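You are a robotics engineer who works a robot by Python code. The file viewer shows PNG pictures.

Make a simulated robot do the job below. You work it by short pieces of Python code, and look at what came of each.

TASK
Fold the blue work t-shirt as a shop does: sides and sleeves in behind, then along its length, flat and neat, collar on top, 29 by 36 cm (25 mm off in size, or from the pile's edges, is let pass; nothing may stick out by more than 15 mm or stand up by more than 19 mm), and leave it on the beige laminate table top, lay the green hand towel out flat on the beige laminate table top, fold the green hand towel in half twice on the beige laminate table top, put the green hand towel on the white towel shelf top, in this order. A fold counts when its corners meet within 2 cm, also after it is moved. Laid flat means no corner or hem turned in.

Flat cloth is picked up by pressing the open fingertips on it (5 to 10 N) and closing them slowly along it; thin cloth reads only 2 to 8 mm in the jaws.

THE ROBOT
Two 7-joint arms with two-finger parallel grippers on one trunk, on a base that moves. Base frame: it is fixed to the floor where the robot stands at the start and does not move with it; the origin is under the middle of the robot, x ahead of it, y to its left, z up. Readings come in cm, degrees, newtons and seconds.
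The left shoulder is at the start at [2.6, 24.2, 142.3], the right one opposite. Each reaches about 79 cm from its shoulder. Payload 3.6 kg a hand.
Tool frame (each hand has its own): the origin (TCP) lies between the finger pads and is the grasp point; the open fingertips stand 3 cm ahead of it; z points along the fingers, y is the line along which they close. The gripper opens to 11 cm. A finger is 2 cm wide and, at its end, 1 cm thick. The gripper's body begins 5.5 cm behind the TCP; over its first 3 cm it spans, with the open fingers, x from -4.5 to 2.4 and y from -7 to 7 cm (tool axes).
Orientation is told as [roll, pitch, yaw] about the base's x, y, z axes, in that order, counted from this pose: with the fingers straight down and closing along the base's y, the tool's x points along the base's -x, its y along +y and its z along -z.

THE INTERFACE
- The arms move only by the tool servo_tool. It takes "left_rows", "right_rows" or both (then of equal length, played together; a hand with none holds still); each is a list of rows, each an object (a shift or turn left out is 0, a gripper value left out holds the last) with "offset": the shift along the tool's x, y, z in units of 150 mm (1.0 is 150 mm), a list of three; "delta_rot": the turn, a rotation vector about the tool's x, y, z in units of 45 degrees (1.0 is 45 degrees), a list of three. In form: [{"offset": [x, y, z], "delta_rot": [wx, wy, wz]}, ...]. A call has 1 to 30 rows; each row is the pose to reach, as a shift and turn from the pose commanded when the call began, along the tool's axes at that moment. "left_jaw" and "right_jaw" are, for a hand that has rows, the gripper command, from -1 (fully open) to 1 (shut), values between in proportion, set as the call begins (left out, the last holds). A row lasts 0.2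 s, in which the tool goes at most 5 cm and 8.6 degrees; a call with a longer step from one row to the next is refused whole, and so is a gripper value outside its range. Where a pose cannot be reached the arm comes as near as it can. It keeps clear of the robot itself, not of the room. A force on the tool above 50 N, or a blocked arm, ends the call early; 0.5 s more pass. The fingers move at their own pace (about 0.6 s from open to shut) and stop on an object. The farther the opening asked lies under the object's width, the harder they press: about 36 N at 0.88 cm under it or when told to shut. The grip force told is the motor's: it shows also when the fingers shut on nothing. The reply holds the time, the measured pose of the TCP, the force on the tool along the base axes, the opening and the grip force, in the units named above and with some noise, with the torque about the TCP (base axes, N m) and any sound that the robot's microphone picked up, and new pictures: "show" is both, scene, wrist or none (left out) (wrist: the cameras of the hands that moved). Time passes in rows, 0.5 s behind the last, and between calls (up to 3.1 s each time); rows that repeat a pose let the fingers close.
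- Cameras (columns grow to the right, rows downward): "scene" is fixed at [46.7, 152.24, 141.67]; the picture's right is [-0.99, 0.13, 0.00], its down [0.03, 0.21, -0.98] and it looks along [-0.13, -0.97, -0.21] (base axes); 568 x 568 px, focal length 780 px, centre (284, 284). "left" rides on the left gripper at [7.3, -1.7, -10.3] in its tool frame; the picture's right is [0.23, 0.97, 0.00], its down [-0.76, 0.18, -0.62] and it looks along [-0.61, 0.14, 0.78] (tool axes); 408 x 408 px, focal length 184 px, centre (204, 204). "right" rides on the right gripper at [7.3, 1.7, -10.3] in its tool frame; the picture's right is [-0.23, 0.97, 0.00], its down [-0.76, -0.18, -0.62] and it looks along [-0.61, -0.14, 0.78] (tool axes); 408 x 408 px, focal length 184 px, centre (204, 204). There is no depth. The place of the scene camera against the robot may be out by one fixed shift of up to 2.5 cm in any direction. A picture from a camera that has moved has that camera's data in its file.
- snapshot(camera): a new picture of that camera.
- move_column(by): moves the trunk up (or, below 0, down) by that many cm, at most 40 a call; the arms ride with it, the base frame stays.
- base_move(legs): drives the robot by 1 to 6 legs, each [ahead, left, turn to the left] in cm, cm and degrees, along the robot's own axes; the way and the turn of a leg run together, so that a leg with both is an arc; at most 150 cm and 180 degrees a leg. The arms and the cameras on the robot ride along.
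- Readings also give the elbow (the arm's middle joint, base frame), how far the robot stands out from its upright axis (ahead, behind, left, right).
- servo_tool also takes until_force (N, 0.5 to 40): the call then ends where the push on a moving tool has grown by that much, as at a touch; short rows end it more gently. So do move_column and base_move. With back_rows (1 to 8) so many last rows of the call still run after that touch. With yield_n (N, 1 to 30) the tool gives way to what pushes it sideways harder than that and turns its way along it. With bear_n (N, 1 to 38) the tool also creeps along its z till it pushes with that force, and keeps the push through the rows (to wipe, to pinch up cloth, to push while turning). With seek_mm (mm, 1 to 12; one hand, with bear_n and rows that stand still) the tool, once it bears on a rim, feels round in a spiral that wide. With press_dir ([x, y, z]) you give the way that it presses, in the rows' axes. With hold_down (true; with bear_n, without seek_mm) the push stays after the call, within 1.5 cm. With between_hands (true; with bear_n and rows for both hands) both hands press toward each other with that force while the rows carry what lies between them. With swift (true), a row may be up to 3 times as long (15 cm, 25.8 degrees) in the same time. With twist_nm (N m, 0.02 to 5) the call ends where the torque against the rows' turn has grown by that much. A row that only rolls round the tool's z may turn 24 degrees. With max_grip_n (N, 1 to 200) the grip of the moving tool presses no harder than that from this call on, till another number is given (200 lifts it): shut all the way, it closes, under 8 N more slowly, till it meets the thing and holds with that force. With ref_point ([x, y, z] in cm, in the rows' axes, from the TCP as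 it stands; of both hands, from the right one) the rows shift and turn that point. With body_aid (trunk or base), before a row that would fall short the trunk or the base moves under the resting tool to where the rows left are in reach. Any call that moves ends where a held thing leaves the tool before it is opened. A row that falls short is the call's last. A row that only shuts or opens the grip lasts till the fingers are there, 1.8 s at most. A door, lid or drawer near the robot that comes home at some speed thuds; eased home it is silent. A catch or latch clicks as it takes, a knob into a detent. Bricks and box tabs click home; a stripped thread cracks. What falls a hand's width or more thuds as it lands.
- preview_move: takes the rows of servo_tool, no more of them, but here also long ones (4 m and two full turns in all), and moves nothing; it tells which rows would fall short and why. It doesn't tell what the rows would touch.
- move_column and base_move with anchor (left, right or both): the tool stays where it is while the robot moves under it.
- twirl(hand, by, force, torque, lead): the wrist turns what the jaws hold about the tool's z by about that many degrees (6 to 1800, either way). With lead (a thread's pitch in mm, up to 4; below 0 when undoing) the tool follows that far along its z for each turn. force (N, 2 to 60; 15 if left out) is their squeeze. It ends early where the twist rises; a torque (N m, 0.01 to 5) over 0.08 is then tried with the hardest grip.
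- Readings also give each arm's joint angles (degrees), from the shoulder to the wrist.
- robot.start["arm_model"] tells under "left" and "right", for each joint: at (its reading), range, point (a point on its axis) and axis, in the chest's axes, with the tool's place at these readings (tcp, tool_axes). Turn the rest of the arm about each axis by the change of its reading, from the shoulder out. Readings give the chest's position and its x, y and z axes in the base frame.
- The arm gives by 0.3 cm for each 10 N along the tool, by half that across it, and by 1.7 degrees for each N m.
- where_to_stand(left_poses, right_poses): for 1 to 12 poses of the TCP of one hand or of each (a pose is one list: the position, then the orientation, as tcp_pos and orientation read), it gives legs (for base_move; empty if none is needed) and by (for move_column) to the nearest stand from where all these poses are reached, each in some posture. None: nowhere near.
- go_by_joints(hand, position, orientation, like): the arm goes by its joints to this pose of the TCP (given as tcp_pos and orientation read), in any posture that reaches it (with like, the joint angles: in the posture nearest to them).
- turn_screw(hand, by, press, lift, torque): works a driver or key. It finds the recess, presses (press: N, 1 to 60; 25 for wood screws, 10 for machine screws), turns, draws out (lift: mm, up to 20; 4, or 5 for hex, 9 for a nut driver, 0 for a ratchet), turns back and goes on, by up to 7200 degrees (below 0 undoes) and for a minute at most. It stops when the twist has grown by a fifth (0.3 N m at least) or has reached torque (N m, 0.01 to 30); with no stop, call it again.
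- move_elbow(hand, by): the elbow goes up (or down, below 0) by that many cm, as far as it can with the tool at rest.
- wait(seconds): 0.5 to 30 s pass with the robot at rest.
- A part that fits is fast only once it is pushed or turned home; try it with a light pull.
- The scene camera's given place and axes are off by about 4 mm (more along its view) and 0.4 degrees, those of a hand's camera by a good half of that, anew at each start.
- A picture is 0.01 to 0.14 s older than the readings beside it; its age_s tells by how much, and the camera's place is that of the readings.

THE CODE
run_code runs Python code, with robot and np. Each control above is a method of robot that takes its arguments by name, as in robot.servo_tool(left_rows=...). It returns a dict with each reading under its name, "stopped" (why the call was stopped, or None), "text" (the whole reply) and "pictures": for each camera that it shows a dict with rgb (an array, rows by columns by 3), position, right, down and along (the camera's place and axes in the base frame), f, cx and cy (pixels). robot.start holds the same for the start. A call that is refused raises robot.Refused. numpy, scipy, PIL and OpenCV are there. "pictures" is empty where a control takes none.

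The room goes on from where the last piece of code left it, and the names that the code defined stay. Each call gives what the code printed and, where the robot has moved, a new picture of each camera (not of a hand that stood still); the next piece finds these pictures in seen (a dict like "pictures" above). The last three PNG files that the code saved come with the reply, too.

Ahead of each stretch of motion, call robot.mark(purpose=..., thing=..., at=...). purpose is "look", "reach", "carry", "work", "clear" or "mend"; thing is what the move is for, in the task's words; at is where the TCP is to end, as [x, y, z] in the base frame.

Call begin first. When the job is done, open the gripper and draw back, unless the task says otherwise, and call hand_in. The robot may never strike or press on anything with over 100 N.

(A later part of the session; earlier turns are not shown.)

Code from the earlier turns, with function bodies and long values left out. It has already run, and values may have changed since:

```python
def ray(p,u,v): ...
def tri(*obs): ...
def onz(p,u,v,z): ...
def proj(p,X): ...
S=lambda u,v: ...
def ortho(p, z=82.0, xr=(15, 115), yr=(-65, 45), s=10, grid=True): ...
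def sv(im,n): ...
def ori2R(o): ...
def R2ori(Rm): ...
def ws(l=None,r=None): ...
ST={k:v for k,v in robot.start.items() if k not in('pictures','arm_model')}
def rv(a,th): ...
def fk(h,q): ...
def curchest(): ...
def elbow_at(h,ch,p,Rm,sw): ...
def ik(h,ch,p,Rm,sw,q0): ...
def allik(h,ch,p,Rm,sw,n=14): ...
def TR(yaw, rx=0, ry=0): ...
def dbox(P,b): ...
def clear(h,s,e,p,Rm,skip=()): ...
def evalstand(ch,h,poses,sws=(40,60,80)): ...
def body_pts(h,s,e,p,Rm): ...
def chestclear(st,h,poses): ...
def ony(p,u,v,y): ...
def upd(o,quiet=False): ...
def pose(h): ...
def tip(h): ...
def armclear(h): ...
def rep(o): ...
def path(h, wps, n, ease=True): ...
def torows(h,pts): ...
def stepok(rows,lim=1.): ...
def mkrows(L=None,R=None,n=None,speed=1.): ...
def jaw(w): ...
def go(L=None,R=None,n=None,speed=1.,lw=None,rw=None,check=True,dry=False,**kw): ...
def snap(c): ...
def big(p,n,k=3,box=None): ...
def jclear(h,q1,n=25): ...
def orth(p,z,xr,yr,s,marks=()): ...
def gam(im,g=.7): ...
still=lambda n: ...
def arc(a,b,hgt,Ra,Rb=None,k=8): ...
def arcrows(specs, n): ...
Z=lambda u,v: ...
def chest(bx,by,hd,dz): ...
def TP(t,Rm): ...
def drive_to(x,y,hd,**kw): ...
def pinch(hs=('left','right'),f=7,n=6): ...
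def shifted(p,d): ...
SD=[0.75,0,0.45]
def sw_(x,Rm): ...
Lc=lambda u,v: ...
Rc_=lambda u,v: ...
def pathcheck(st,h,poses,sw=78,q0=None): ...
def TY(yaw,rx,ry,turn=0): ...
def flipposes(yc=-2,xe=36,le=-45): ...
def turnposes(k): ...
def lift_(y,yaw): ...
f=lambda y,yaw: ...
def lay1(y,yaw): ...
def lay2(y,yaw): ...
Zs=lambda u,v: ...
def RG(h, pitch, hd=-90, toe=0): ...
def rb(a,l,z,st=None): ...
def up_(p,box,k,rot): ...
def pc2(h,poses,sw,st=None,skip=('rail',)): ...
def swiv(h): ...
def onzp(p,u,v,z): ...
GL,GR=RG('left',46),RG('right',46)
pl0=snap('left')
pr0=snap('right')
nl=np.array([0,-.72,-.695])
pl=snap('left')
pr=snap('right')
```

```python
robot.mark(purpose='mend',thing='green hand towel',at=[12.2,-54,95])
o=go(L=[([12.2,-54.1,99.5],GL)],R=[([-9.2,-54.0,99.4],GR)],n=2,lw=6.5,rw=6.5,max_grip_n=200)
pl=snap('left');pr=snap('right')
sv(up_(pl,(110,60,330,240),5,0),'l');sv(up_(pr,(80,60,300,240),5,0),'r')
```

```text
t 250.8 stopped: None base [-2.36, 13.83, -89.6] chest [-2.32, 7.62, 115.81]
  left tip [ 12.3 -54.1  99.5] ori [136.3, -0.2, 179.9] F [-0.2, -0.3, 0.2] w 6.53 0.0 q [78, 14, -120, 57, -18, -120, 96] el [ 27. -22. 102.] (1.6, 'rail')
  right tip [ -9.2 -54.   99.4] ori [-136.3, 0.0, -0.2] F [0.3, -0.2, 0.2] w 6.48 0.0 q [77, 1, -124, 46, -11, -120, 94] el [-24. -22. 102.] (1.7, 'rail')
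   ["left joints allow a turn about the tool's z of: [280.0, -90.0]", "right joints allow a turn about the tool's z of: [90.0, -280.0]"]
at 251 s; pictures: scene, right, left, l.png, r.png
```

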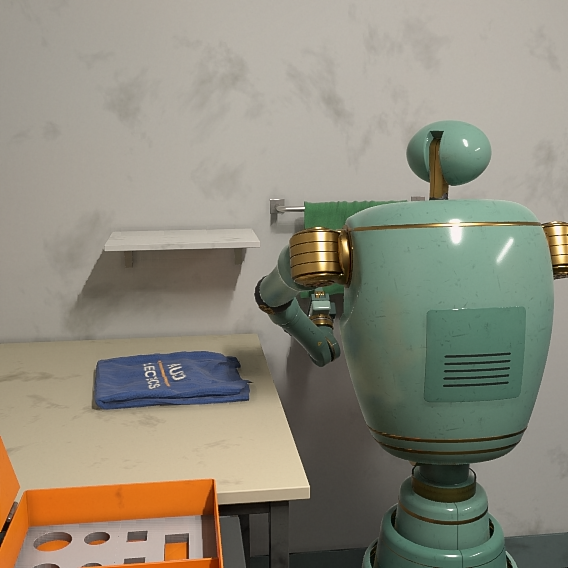

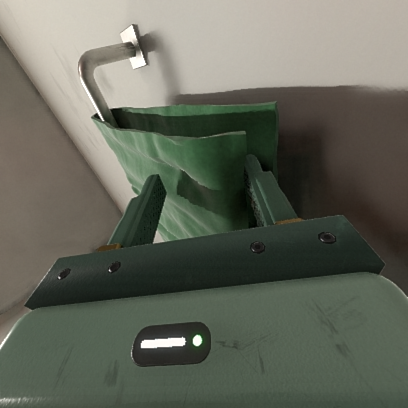

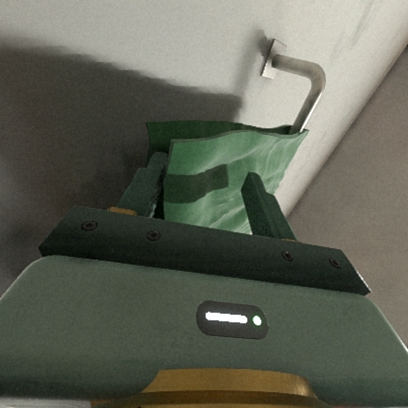

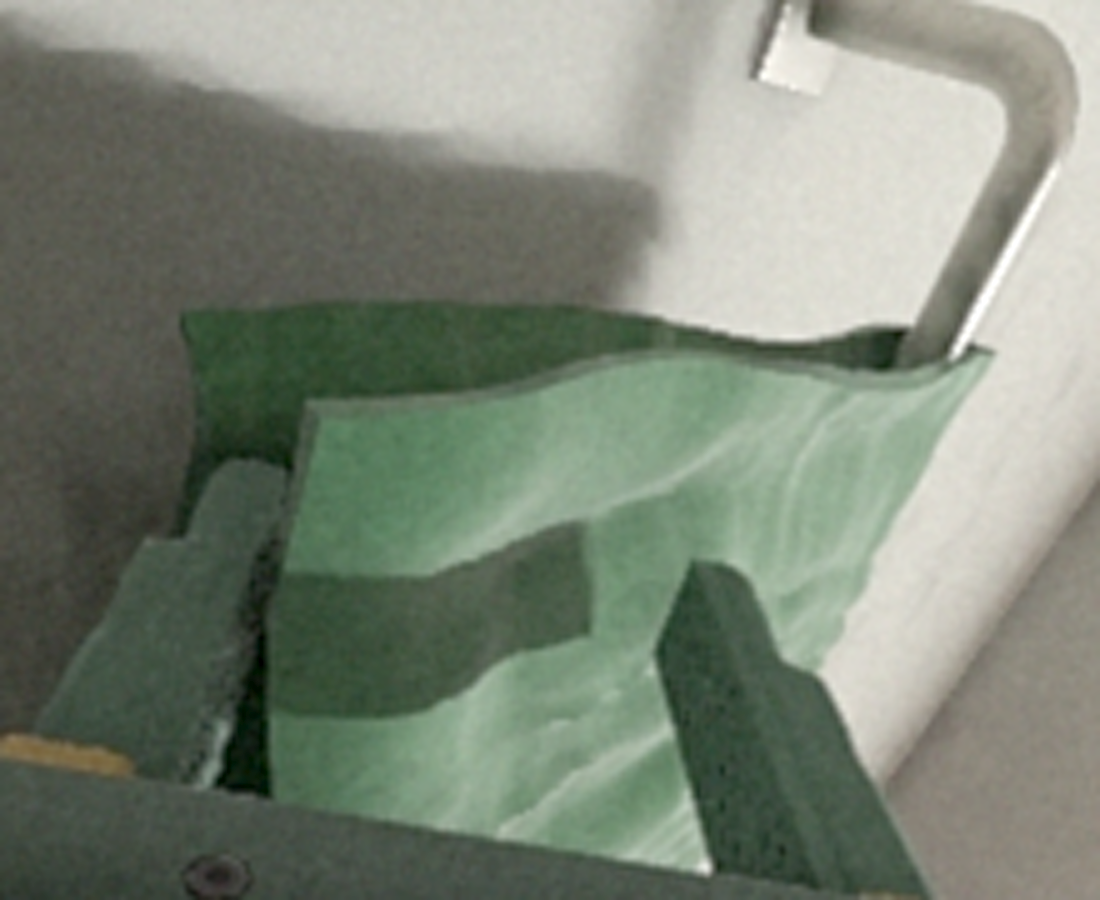

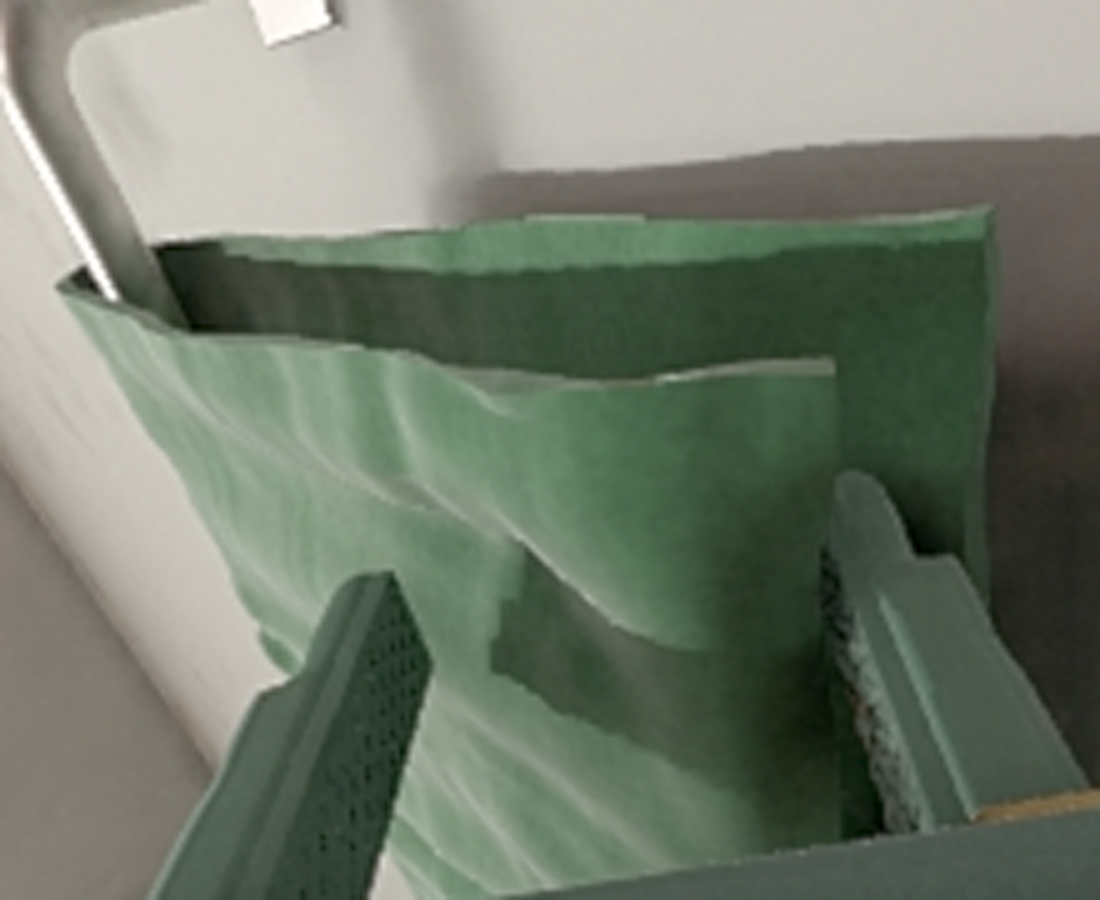

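```python
def tool_co(h,P):
    p,Rm=pose(h);return (Rm.T@(np.array(P)-p)).round(1)
pl=snap('left');pr=snap('right')
for h,p,ox,pts in(('left',pl,110,[(305,402),(290,500),(275,575),(266,630),(268,720),(272,790)]),('right',pr,80,[(835,360),(835,460),(822,560),(820,610),(838,720),(840,830)])):
    for u,v in pts:
        P=onzp(p,ox+u/5,60+v/5,95.1);print(h,P,tool_co(h,P))
sv(up_(pl,(125,125,215,225),10,0),'l');sv(up_(pr,(200,120,290,230),9,0),'r')
```

```text
left [ 15.8 -53.6  95.1] [ 3.6 -2.7 -0.5]
left [ 14.7 -53.6  95.1] [ 2.5 -2.7 -0.5]
left [ 13.6 -53.7  95.1] [ 1.4 -2.8 -0.4]
left [ 12.8 -53.8  95.1] [ 0.6 -2.9 -0.4]
left [ 11.4 -53.5  95.1] [-0.8 -2.6 -0.6]
left [ 10.3 -53.3  95.1] [-1.9 -2.5 -0.7]
right [-12.9 -54.5  95.1] [3.7 3.3 0.2]
right [-11.7 -54.3  95.1] [2.5 3.2 0.1]
right [-10.6 -53.9  95.1] [ 1.4  2.9 -0.2]
right [-10.  -53.8  95.1] [ 0.8  2.8 -0.3]
right [ -8.1 -53.9  95.1] [-1.1  2.9 -0.2]
right [ -6.  -53.7  95.1] [-3.2  2.7 -0.4]
at 252 s; pictures: l.png, r.png
```

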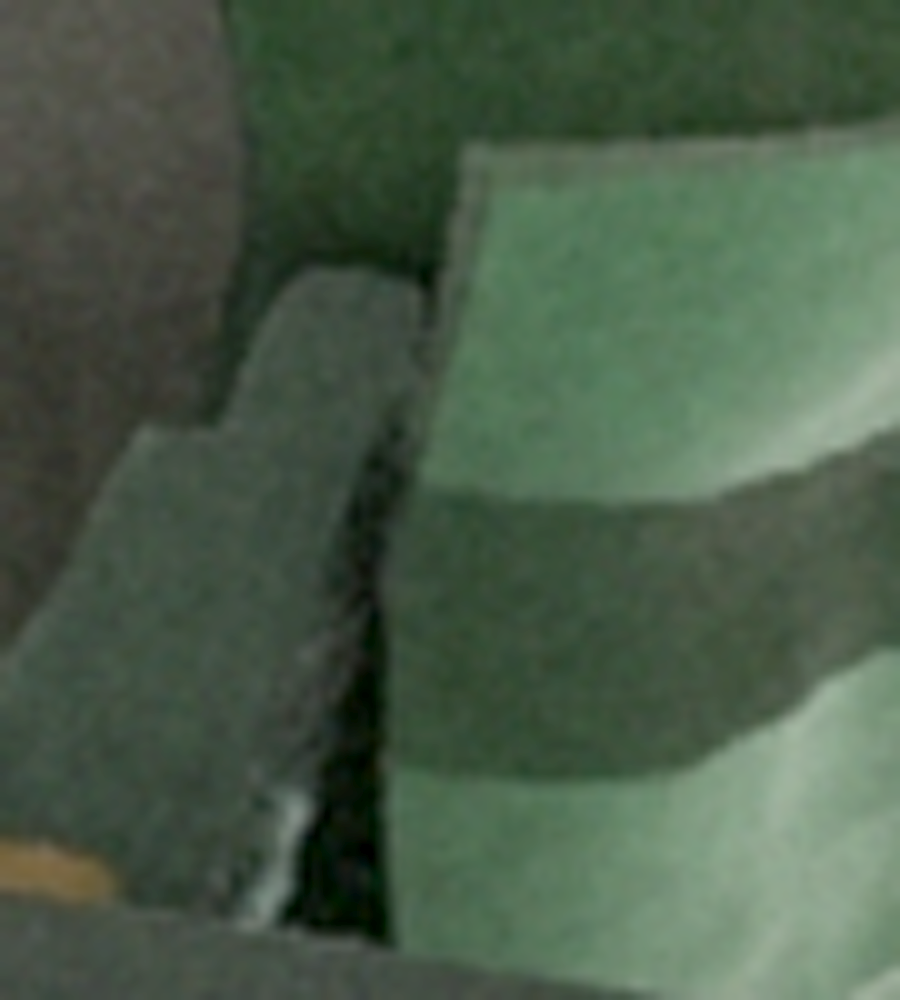

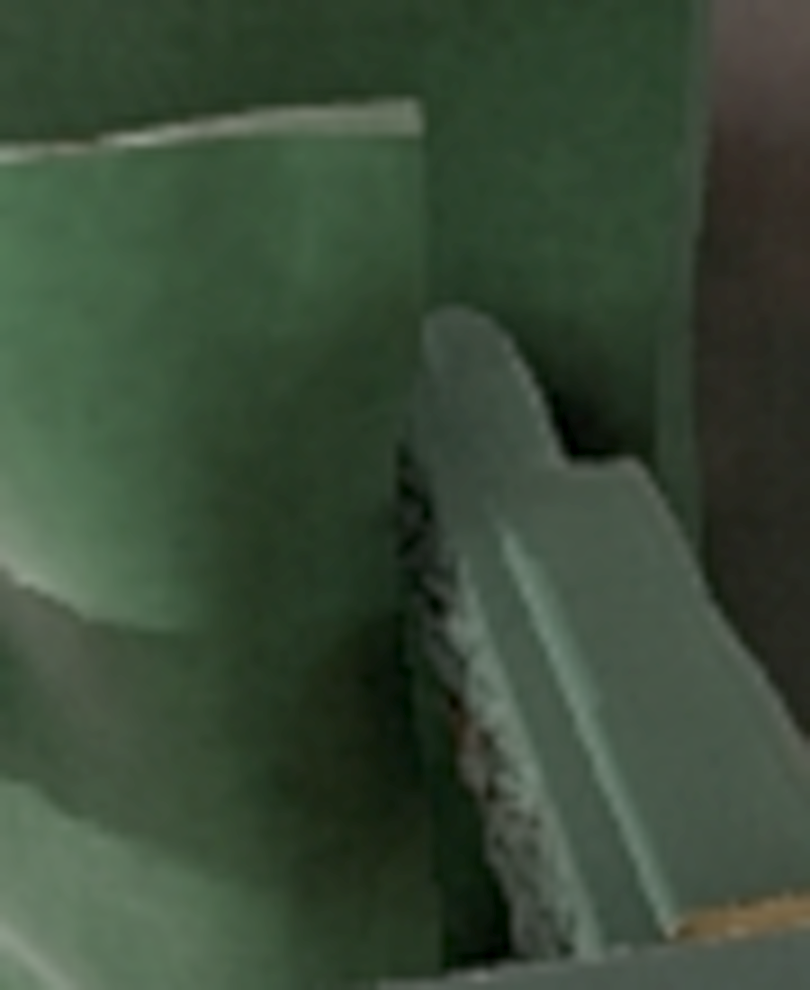

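```python
def lin(h,d,n,Rm=None):
    a=tip(h);Rm=pose(h)[1] if Rm is None else Rm
    return torows(h,[(a+np.array(d)*(i+1)/n,Rm) for i in range(n)])
ax=GL[:,2];d=3.0*nl-0.6*ax
rows=dict(left_rows=lin('left',d,12,GL),right_rows=lin('right',d,12,GR))
print(robot.preview_move(**rows)['text'])
o=upd(robot.servo_tool(**rows,left_jaw=1,right_jaw=1,max_grip_n=7.5))
pl=snap('left');pr=snap('right')
sv(up_(pl,(140,100,280,240),7,0),'l');sv(up_(pr,(130,100,270,240),7,0),'r')
```

```text
every row is in reach
t 255.3 stopped: None base [-2.36, 13.83, -89.6] chest [-2.34, 7.62, 115.81]
  left tip [ 12.2 -55.8  97. ] ori [135.9, 0.1, 179.9] F [0.3, -0.4, 0.6] w 2.02 0.1 q [73, 8, -120, 41, -20, -115, 101] el [ 23. -21. 100.] (2.1, 'rail')
  right tip [ -9.2 -55.7  96.9] ori [-136.0, 0.1, 0.1] F [0.3, -0.1, 0.6] w 2.0 0.1 q [70, -8, -127, 22, -14, -110, 100] el [-20. -20.  99.] (2.1, 'rail')
   ["left joints allow a turn about the tool's z of: [280.0, -80.0]", "right joints allow a turn about the tool's z of: [70.0, -270.0]"]
at 256 s; pictures: scene, right, left, l.png, r.png
```

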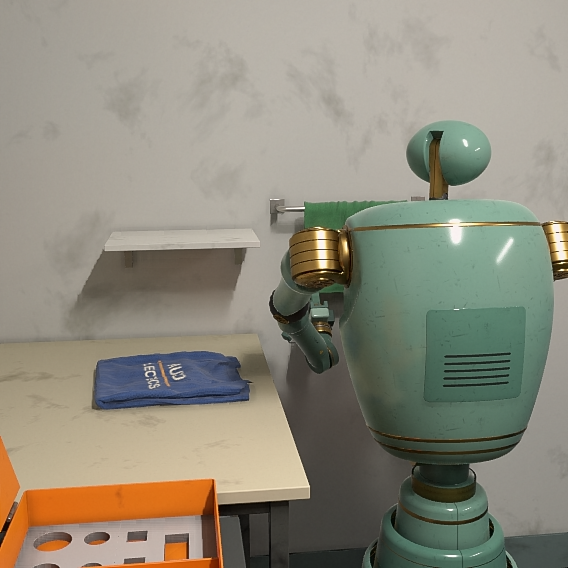

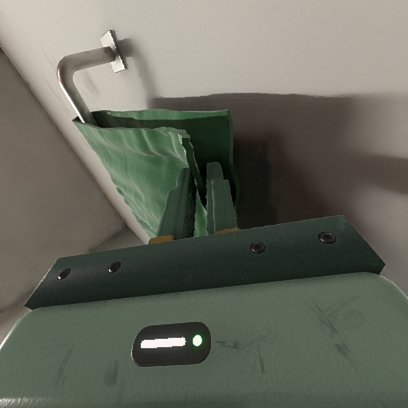

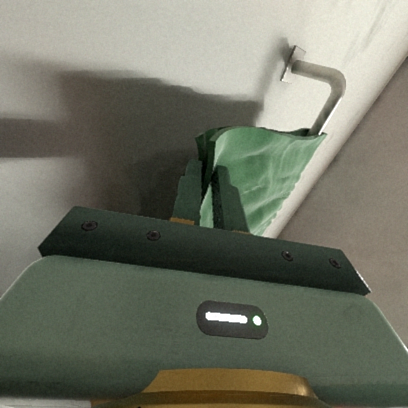

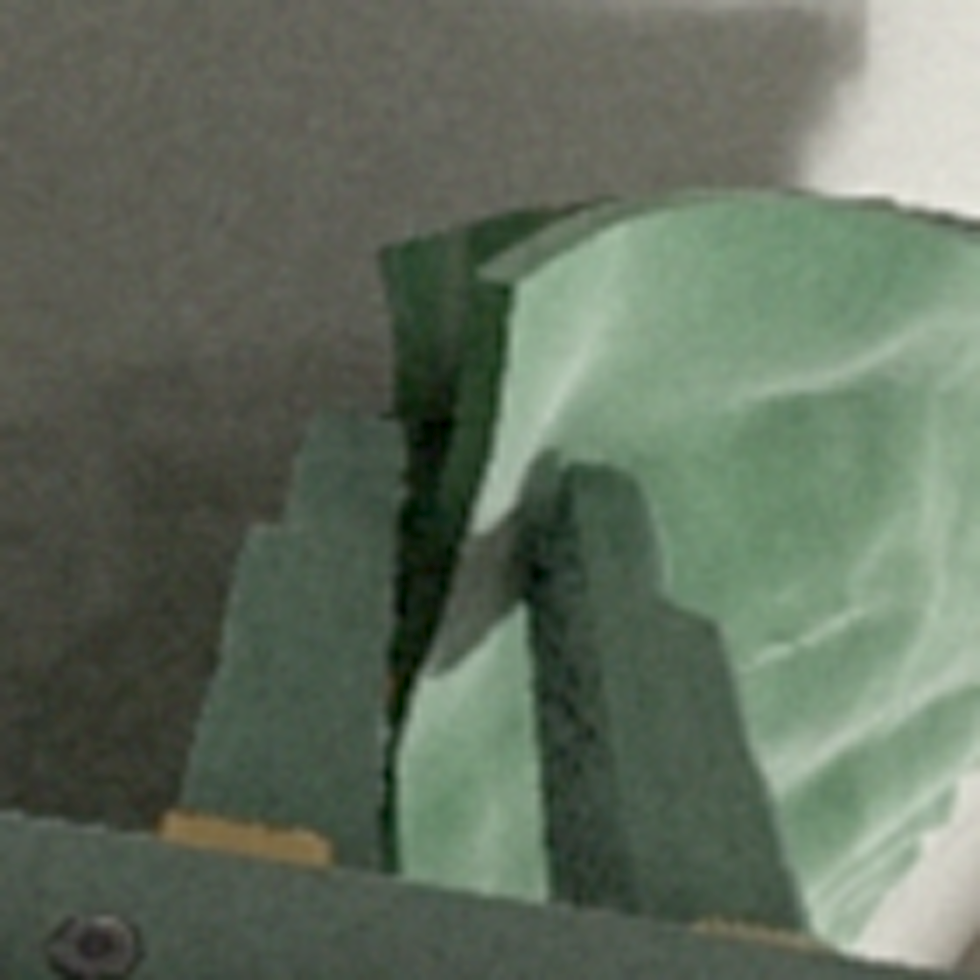

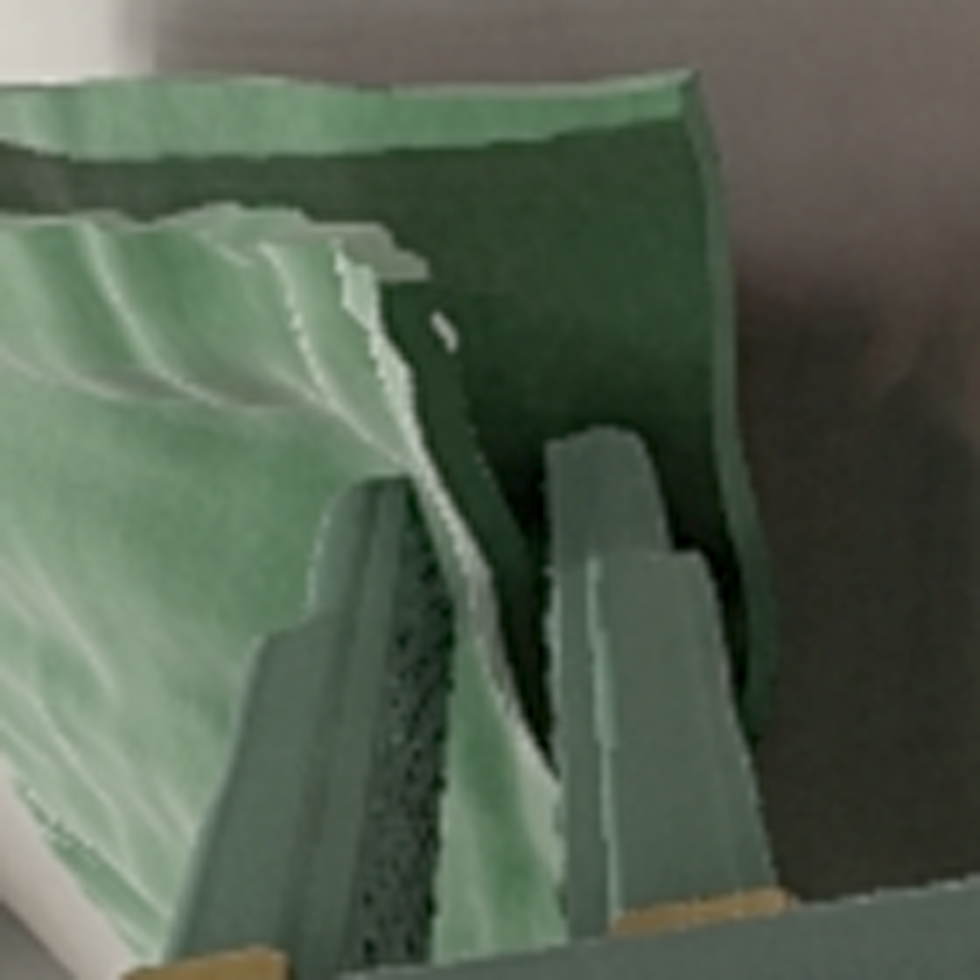

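```python
o=upd(robot.servo_tool(left_rows=still(2),right_rows=still(2),left_jaw=1,right_jaw=1,max_grip_n=20))
pl=snap('left');pr=snap('right')
sv(up_(pl,(140,100,280,240),7,0),'l');sv(up_(pr,(130,100,270,240),7,0),'r')
```

```text
t 258.2 stopped: None base [-2.36, 13.83, -89.6] chest [-2.33, 7.63, 115.81]
  left tip [ 12.2 -55.8  97. ] ori [136.2, 0.0, 179.9] F [-0.2, -0.2, 0.3] w 0.35 19.8 q [73, 7, -120, 40, -20, -115, 101] el [ 23. -21. 100.] (2.1, 'rail')
  right tip [ -9.2 -55.7  96.9] ori [-135.8, 0.1, 0.1] F [0.3, -0.2, 0.3] w 0.32 20.1 q [70, -8, -127, 23, -14, -110, 100] el [-20. -20.  99.] (2.1, 'rail')
   ["left joints allow a turn about the tool's z of: [280.0, -80.0]", "right joints allow a turn about the tool's z of: [70.0, -270.0]"]
at 258 s; pictures: scene, right, left, l.png, r.png
```

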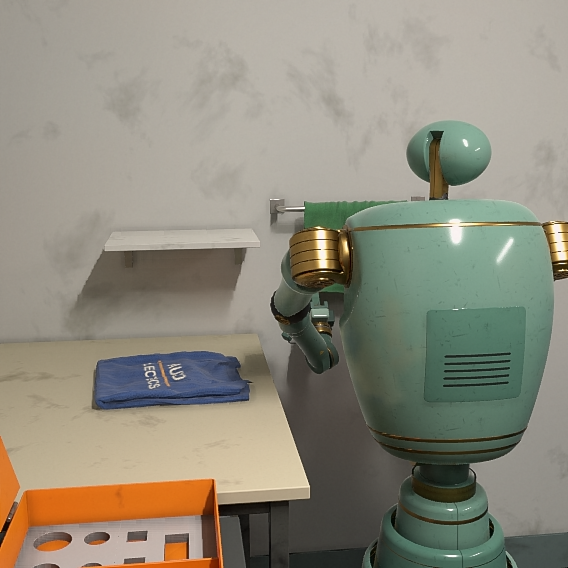

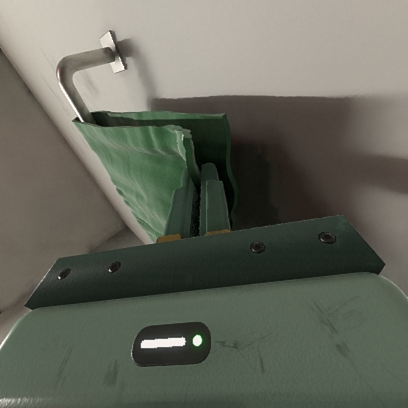

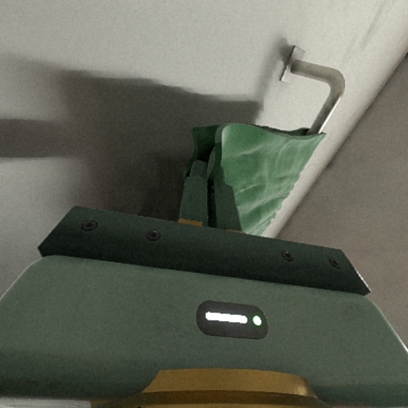

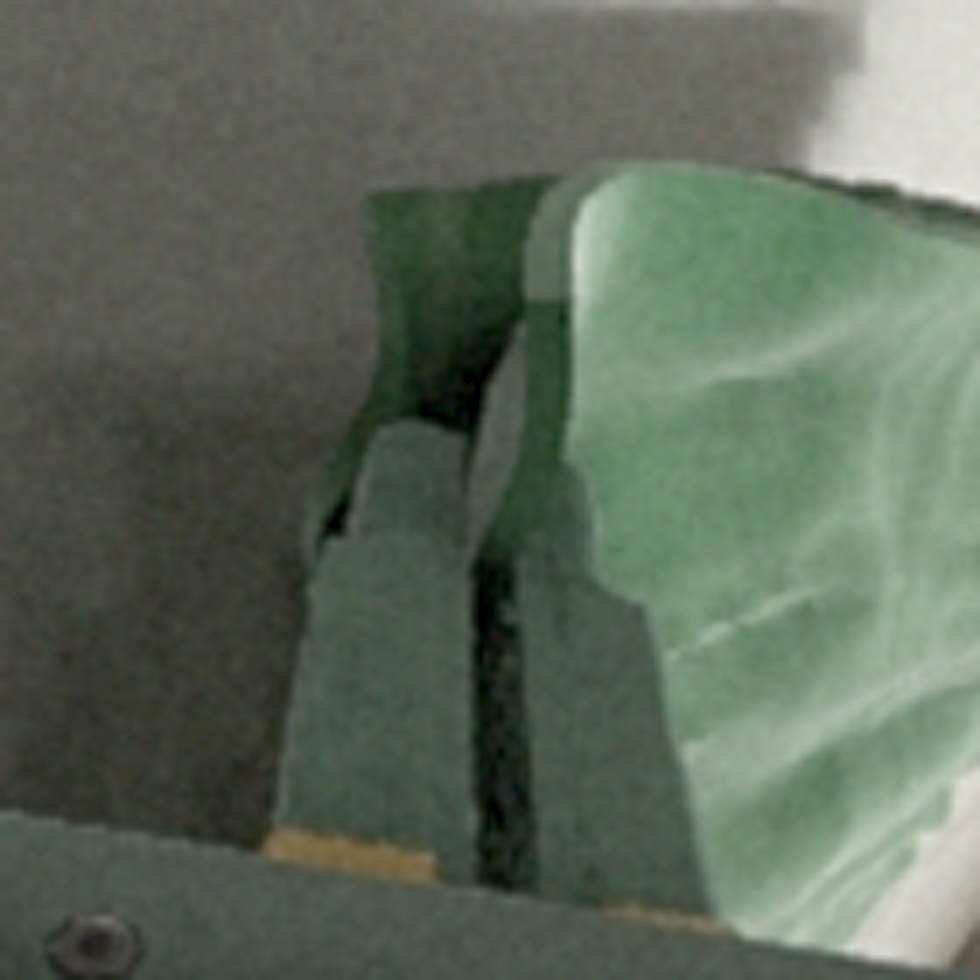

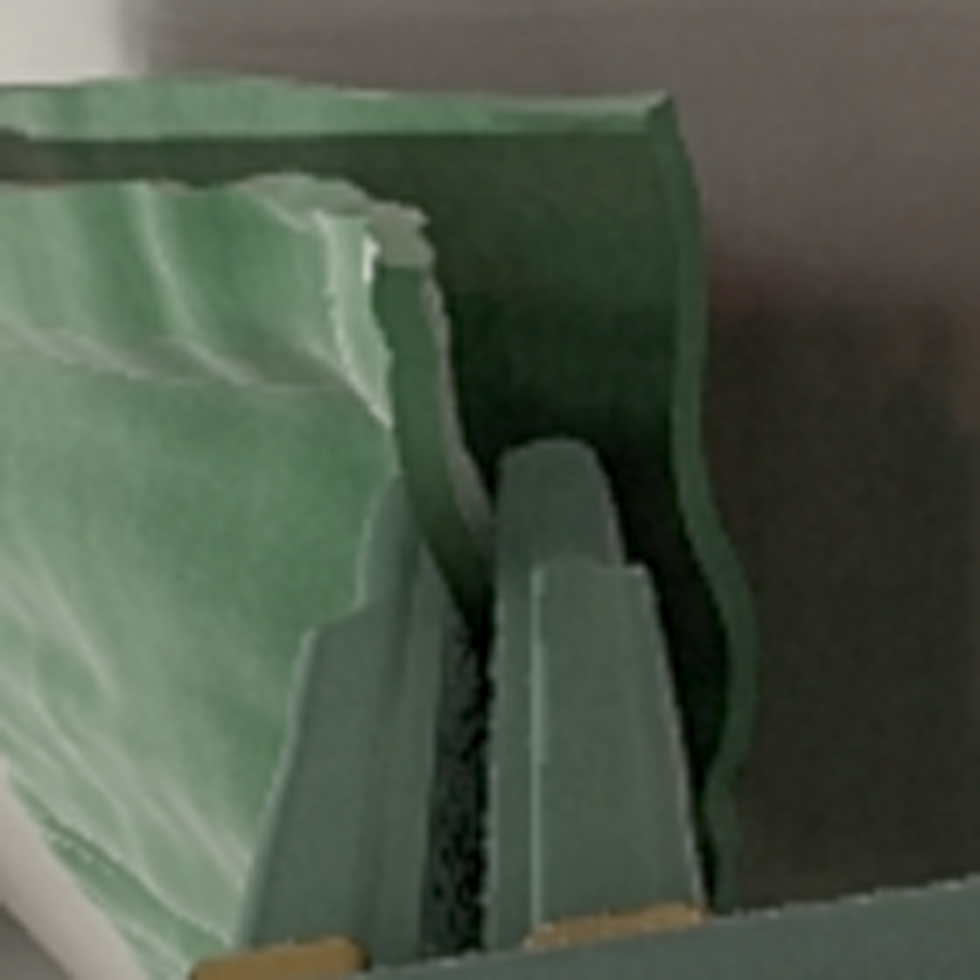

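```python
def both(wp,xs=(12.3,-9.3)):
    return {k:[([x,y,z],RG(h,p)) for y,z,p in wp] for k,h,x in(('L','left',xs[0]),('R','right',xs[1]))}
W=both([(-49,98.5,38),(-42,108,22),(-40,124,5),(-39,141,-5)])
go(**W,dry=True,n=18)
for h,k in(('left','L'),('right','R')): print(pc2(h,[TP(*x) for x in path(h,W[k],8)],swiv(h),skip=()))
```

```text
PREVIEW: 18 every row is in reach
[(53, 'j3:24', 'r5', [29, -22, 103]), (44, 'j3:20', 'r8', [33, -22, 108]), (34, 'j3:18', 's11', [36, -22, 115]), (28, 'j4:7', 's11', [38, -20, 122]), (26, 'j4:4', 's14', [40, -16, 129]), (29, 'j4:10', 'r19', [41, -12, 133]), (33, 'j1:16', 'r23', [40, -10, 136]), (37, 'j1:13', 'r26', [39, -9, 137])]
[(54, 'j3:19', 'r5', [-27, -23, 103]), (46, 'j3:17', 'r8', [-30, -24, 108]), (37, 'j6:13', 'r13', [-33, -25, 115]), (31, 'j4:15', 'r16', [-35, -24, 123]), (30, 'j4:12', 'r18', [-37, -20, 130]), (32, 'j4:18', 'r19', [-38, -17, 134]), (36, 'j1:25', 'r23', [-38, -15, 136]), (40, 'j1:21', 'r26', [-38, -13, 138])]
at 258 s; pictures: scene
```

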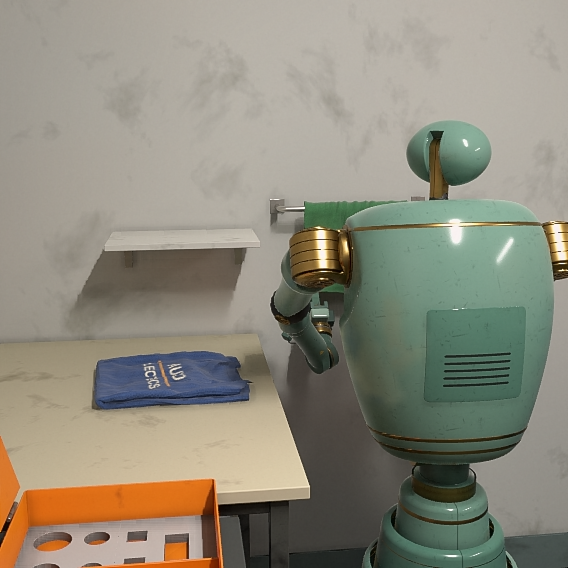

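```python
robot.mark(purpose='carry',thing='green hand towel',at=[28.5,24.4,84.5])
W=both([(-49,98.5,38),(-42.5,108,22),(-41,124,5),(-39,141,-5)])
o=go(**W,n=18)
if o['stopped'] is None:
    o=upd(robot.move_column(by=14))
```

```text
t 262.6 stopped: None base [-2.36, 13.83, -89.6] chest [-2.34, 7.6, 115.77]
  left tip [ 12.1 -39.2 141. ] ori [85.0, 0.4, -179.9] F [-0.3, -0.2, -0.3] w 0.32 19.2 q [142, 39, -80, 115, 86, -106, 18] el [ 39. -13. 133.] (25.4, 'rail')
  right tip [ -9.3 -39.  140.9] ori [-85.2, -0.3, 0.1] F [0.4, -0.2, 0.0] w 0.3 18.9 q [124, 19, -59, 109, 85, -134, 25] el [-35. -21. 129.] (25.4, 'rail')
   ["left joints allow a turn about the tool's z of: [190.0, -150.0]", "right joints allow a turn about the tool's z of: [190.0, -190.0]"]
t 265.1 stopped: None base [-2.36, 13.83, -89.6] chest [-2.3, 11.45, 129.81]
  left tip [ 12.1 -39.3 154.9] ori [84.9, 0.3, -179.9] F [0.0, -0.5, -0.4] w 0.32 19.3 q [124, 35, -71, 110, 79, -108, 11] el [ 38. -13. 144.] (29.2, 'wall')
  right tip [ -9.4 -39.1 154.9] ori [-85.1, 0.1, 0.1] F [0.2, -0.2, 0.1] w 0.3 19.3 q [118, 21, -64, 104, 76, -120, 17] el [-35. -17. 143.] (29.4, 'wall')
at 265 s; pictures: scene, right, left
```

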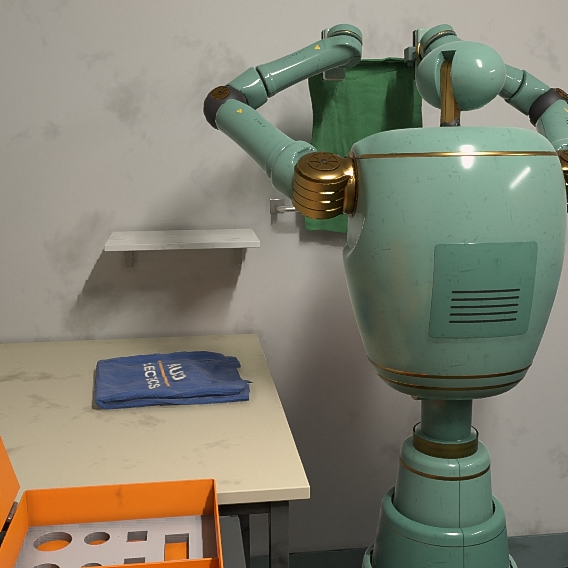

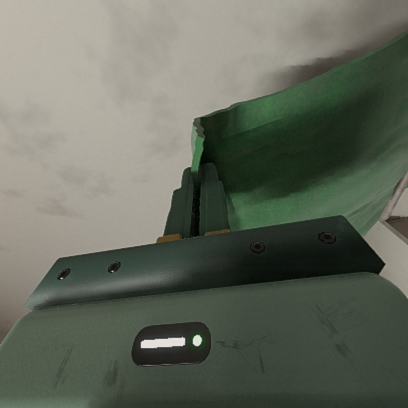

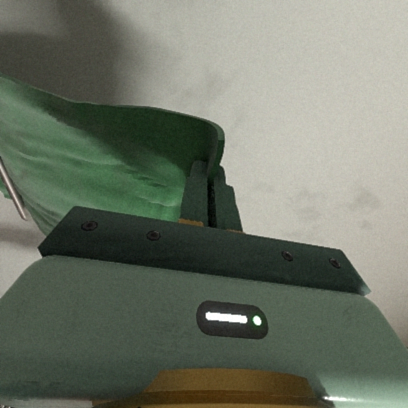

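```python
o=drive_to(-4,31,-90)
```

```text
t 268.5 stopped: None base [-3.9, 30.94, -90.4] chest [-3.84, 28.48, 129.82]
  left tip [ 10.2 -22.4 155. ] ori [84.8, 0.3, 179.6] F [-0.5, -0.4, -0.3] w 0.32 19.0 q [124, 35, -71, 109, 79, -108, 11] el [ 36.   3. 144.] (45.1, 'box')
  right tip [-11.3 -22.  154.9] ori [-84.9, 0.0, -0.3] F [0.6, -0.5, -0.1] w 0.3 19.2 q [118, 21, -64, 104, 77, -120, 17] el [-37.   0. 143.] (46.5, 'wall')
at 269 s; pictures: scene, right, left
```

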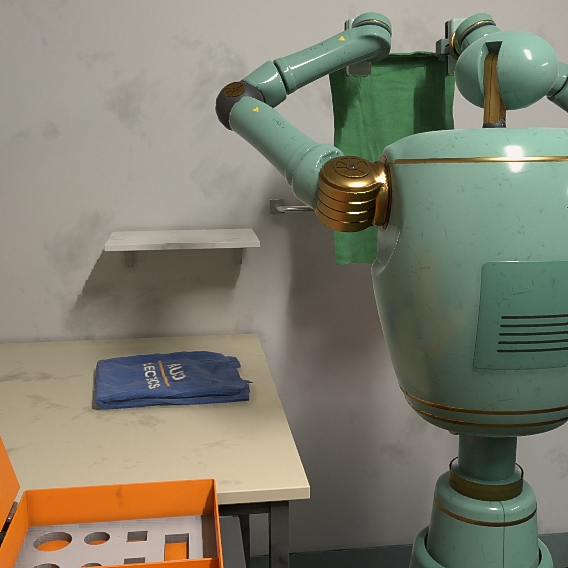

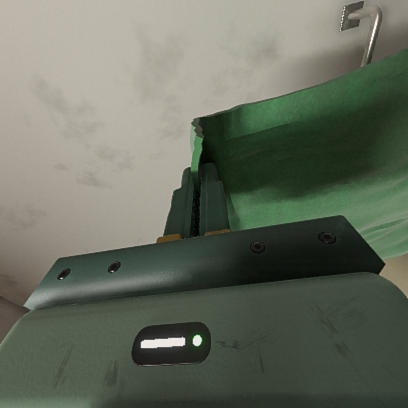

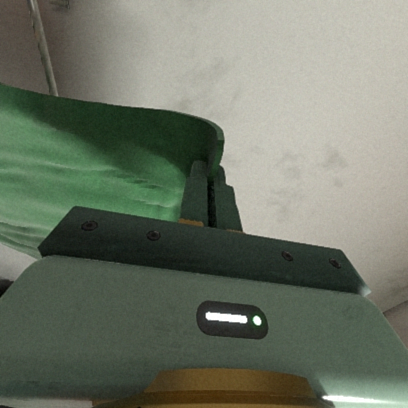

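```python
def leg(a,b):
    d=np.radians(b[2]-a[2]);v=rv([0,0,1],-np.radians(a[2])-d/2)@np.array([b[0]-a[0],b[1]-a[1],0])
    if abs(d)>1e-3: v=v*(d/2)/np.sin(d/2)
    return [float(v[0]),float(v[1]),float(b[2]-a[2])]
a=ST['robot x, y, heading']
o=upd(robot.base_move(legs=[leg(a,(-3,13,0)),leg((-3,13,0),(5.5,13,0))]))
```

```text
t 278.4 stopped: None base [5.64, 13.72, 1.1] chest [7.98, 13.4, 129.84]
  left tip [ 58.3  28.8 155.1] ori [84.9, 0.3, -88.8] F [0.0, -0.3, -0.2] w 0.32 19.2 q [124, 35, -71, 109, 79, -108, 11] el [ 32.  54. 144.] (42.8, 'lid')
  right tip [ 58.6   7.3 155. ] ori [-84.9, 0.0, 91.2] F [0.1, 0.6, 0.1] w 0.3 18.8 q [118, 21, -64, 104, 77, -120, 17] el [ 37. -19. 144.] (29.2, 'shelf')
   ['cut short: leg 1']
at 279 s; pictures: scene, right, left
```

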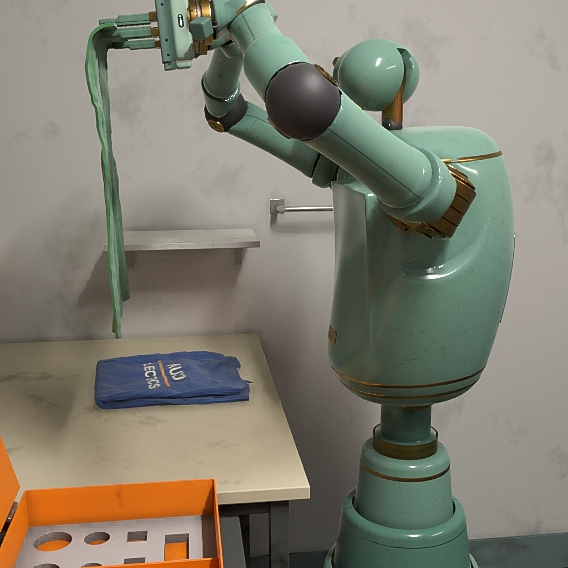

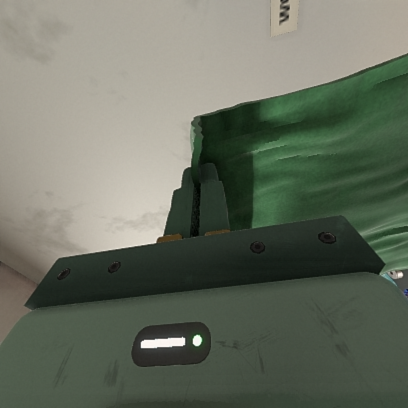

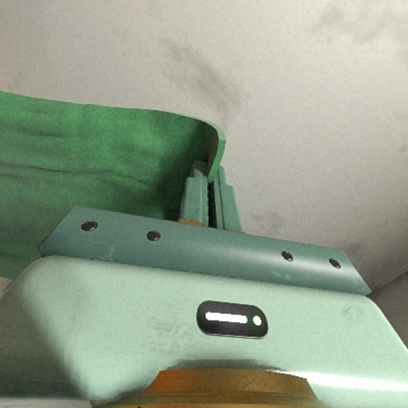

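```python
print(o['text'][:900])
ps=snap('scene');pss=shifted(ps,SD);big(ps,'s',6,(70,250,170,360))
print(ony(pss,118,338,32.5),ony(pss,127,300,3.5),ony(pss,100,22,32.5))
def two(wp,yc=13.6,sp=21.6):
    return {k:[([x,yc+s*sp/2,z],RG(h,p,0)) for x,z,p in wp] for k,h,s in(('L','left',1),('R','right',-1))}
W=two([(74,147,-5),(84.5,134,0)])
go(**W,dry=True)
for h,k in(('left','L'),('right','R')): print(pc2(h,[TP(*x) for x in path(h,W[k],4)],swiv(h),skip=()))
```

```text
t: 278.4
left_tcp_pos: [55.35, 28.74, 155.37]
left_orientation: [84.9, 0.3, -88.8]
left_ft_force: [0.0, -0.3, -0.2]
left_moment: [0.06, -0.04, 0.0]
left_grip_width: 0.32
left_grip_force: 19.2
left_joint angles: [123.9, 35.4, -70.7, 109.4, 79.0, -107.9, 10.9]
left_elbow: [32.1, 53.92, 144.09]
right_tcp_pos: [55.62, 7.24, 155.28]
right_orientation: [-84.9, 0.0, 91.2]
right_ft_force: [0.1, 0.6, 0.1]
right_moment: [0.02, 0.05, -0.03]
right_grip_width: 0.3
right_grip_force: 18.8
right_joint angles: [118.5, 20.6, -64.4, 103.5, 77.0, -120.4, 16.8]
right_elbow: [37.39, -18.7, 143.51]
trunk travel left (down, up): [-41.2, 35.1]
robot x, y, heading: [5.64, 13.72, 1.1]
stands out: [53.0, 28.0, 47.0, 39.0]
chest position: [7.98, 13.4, 129.84]
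chest axes: [[0.9976, 0.0188, -0.0661], [-0.0189, 0.9998, -0.0001], [0.0661, 0.0013, 0.9978]]
cut short: leg 1
[ 57.9  32.5 108.6] [ 58.4   3.5 107.9] [ 58.4  32.5 155.6]
PREVIEW: 9 every row is in reach
[(43, 'j4:45', 'l38', [35, 51, 142]), (48, 'j2:46', 'l30', [37, 48, 140]), (52, 'j2:41', 'l21', [39, 45, 135]), (55, 'j2:37', 'l15', [40, 43, 132])]
[(44, 'j4:46', 's28', [37, -21, 142]), (48, 'j2:48', 's27', [39, -21, 139]), (51, 'j2:44', 's25', [40, -19, 135]), (54, 'j2:40', 's24', [41, -17, 131])]
at 282 s; pictures: scene, s.png
```

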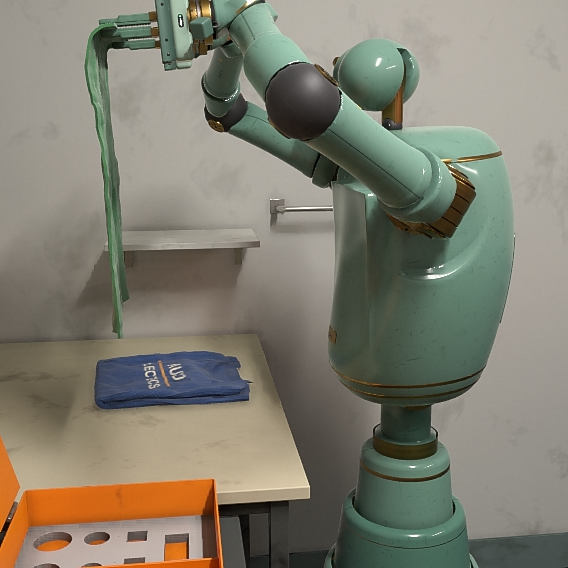

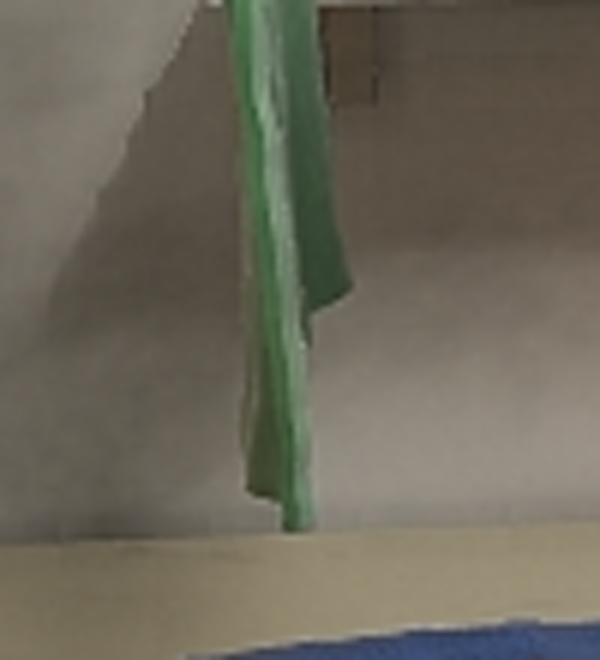

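```python
W=two([(74,146,-5),(87.5,130.6,0)])
o=go(**W,n=14)
ps=snap('scene');big(ps,'s',4,(0,350,200,520))
```

```text
t 285.7 stopped: None base [5.64, 13.72, 1.1] chest [7.95, 13.37, 130.11]
  left tip [ 87.5  24.3 130.5] ori [89.9, -0.1, -90.0] F [0.2, -0.2, 0.0] w 0.32 19.0 q [93, 8, -86, 46, 11, -43, 7] el [ 41.  39. 130.] (12.3, 'lid')
  right tip [ 87.5   2.8 130.5] ori [-89.9, 0.0, 89.9] F [-0.1, 0.2, 0.0] w 0.3 18.9 q [90, 11, -79, 50, 9, -47, 4] el [ 41. -13. 128.] (24.8, 'shelf')
   ["left joints allow a turn about the tool's z of: [220.0, -250.0]", "right joints allow a turn about the tool's z of: [250.0, -220.0]"]
at 286 s; pictures: scene, right, left, s.png
```

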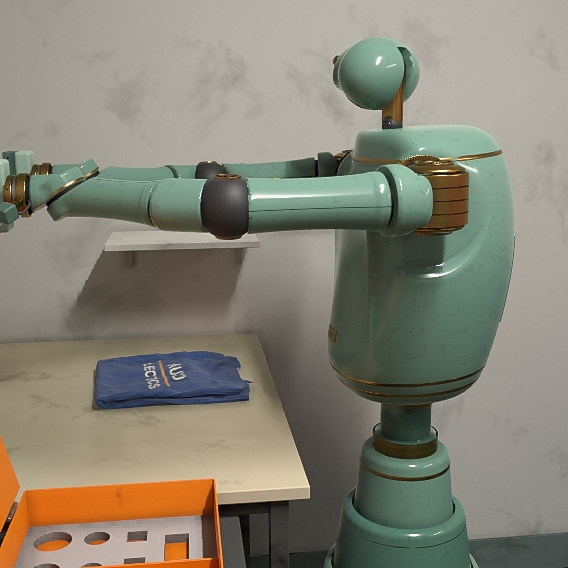

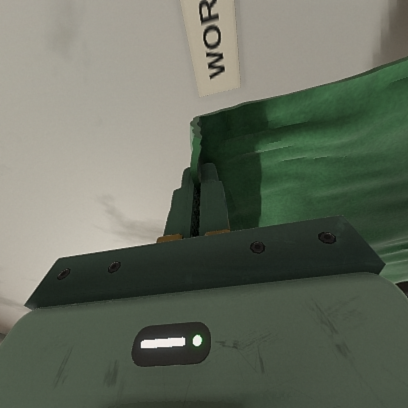

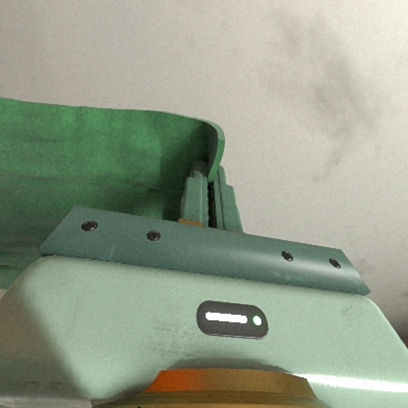

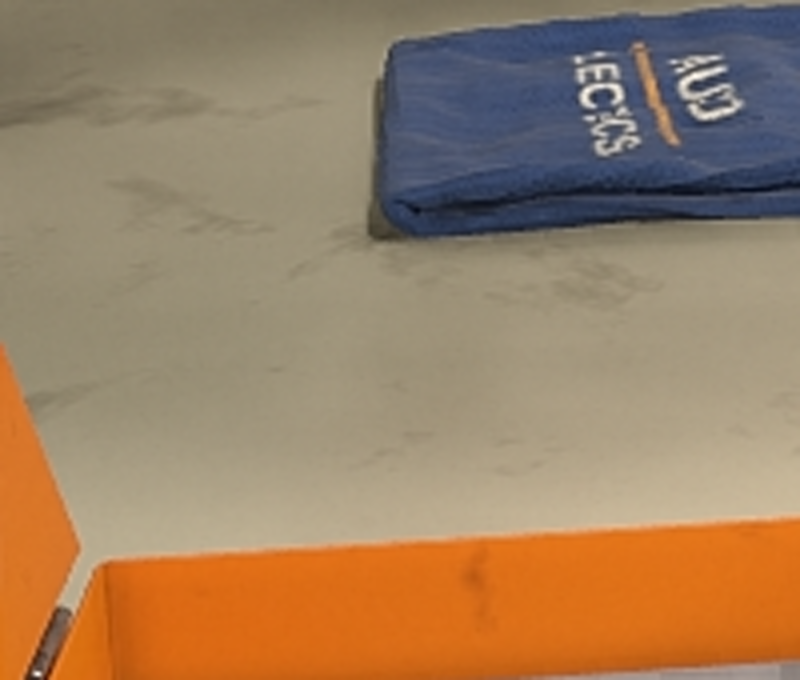

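```python
W=two([(80.5,128,-2),(73,123.7,-5),(62,114.5,-10),(49,101,-16)])
o=go(**W,n=20)
ps=snap('scene');big(ps,'s',4,(0,330,300,520))
```

```text
t 292.3 stopped: None base [5.65, 13.72, 1.1] chest [7.99, 13.38, 129.87]
  left tip [ 49.   24.5 101. ] ori [74.2, 0.2, -90.2] F [0.0, -0.4, 0.2] w 0.32 19.3 q [48, 35, -96, 127, 4, -114, 40] el [ 28.  53. 110.] (15.3, 'box')
  right tip [ 49.    2.8 101. ] ori [-74.1, 0.1, 90.0] F [0.1, 0.4, 0.1] w 0.3 18.9 q [42, 35, -90, 128, 1, -114, 36] el [ 27. -26. 108.] (7.2, 'shelf')
   ["left joints allow a turn about the tool's z of: [280.0, -220.0]", "right joints allow a turn about the tool's z of: [210.0, -280.0]"]
at 293 s; pictures: scene, right, left, s.png
```

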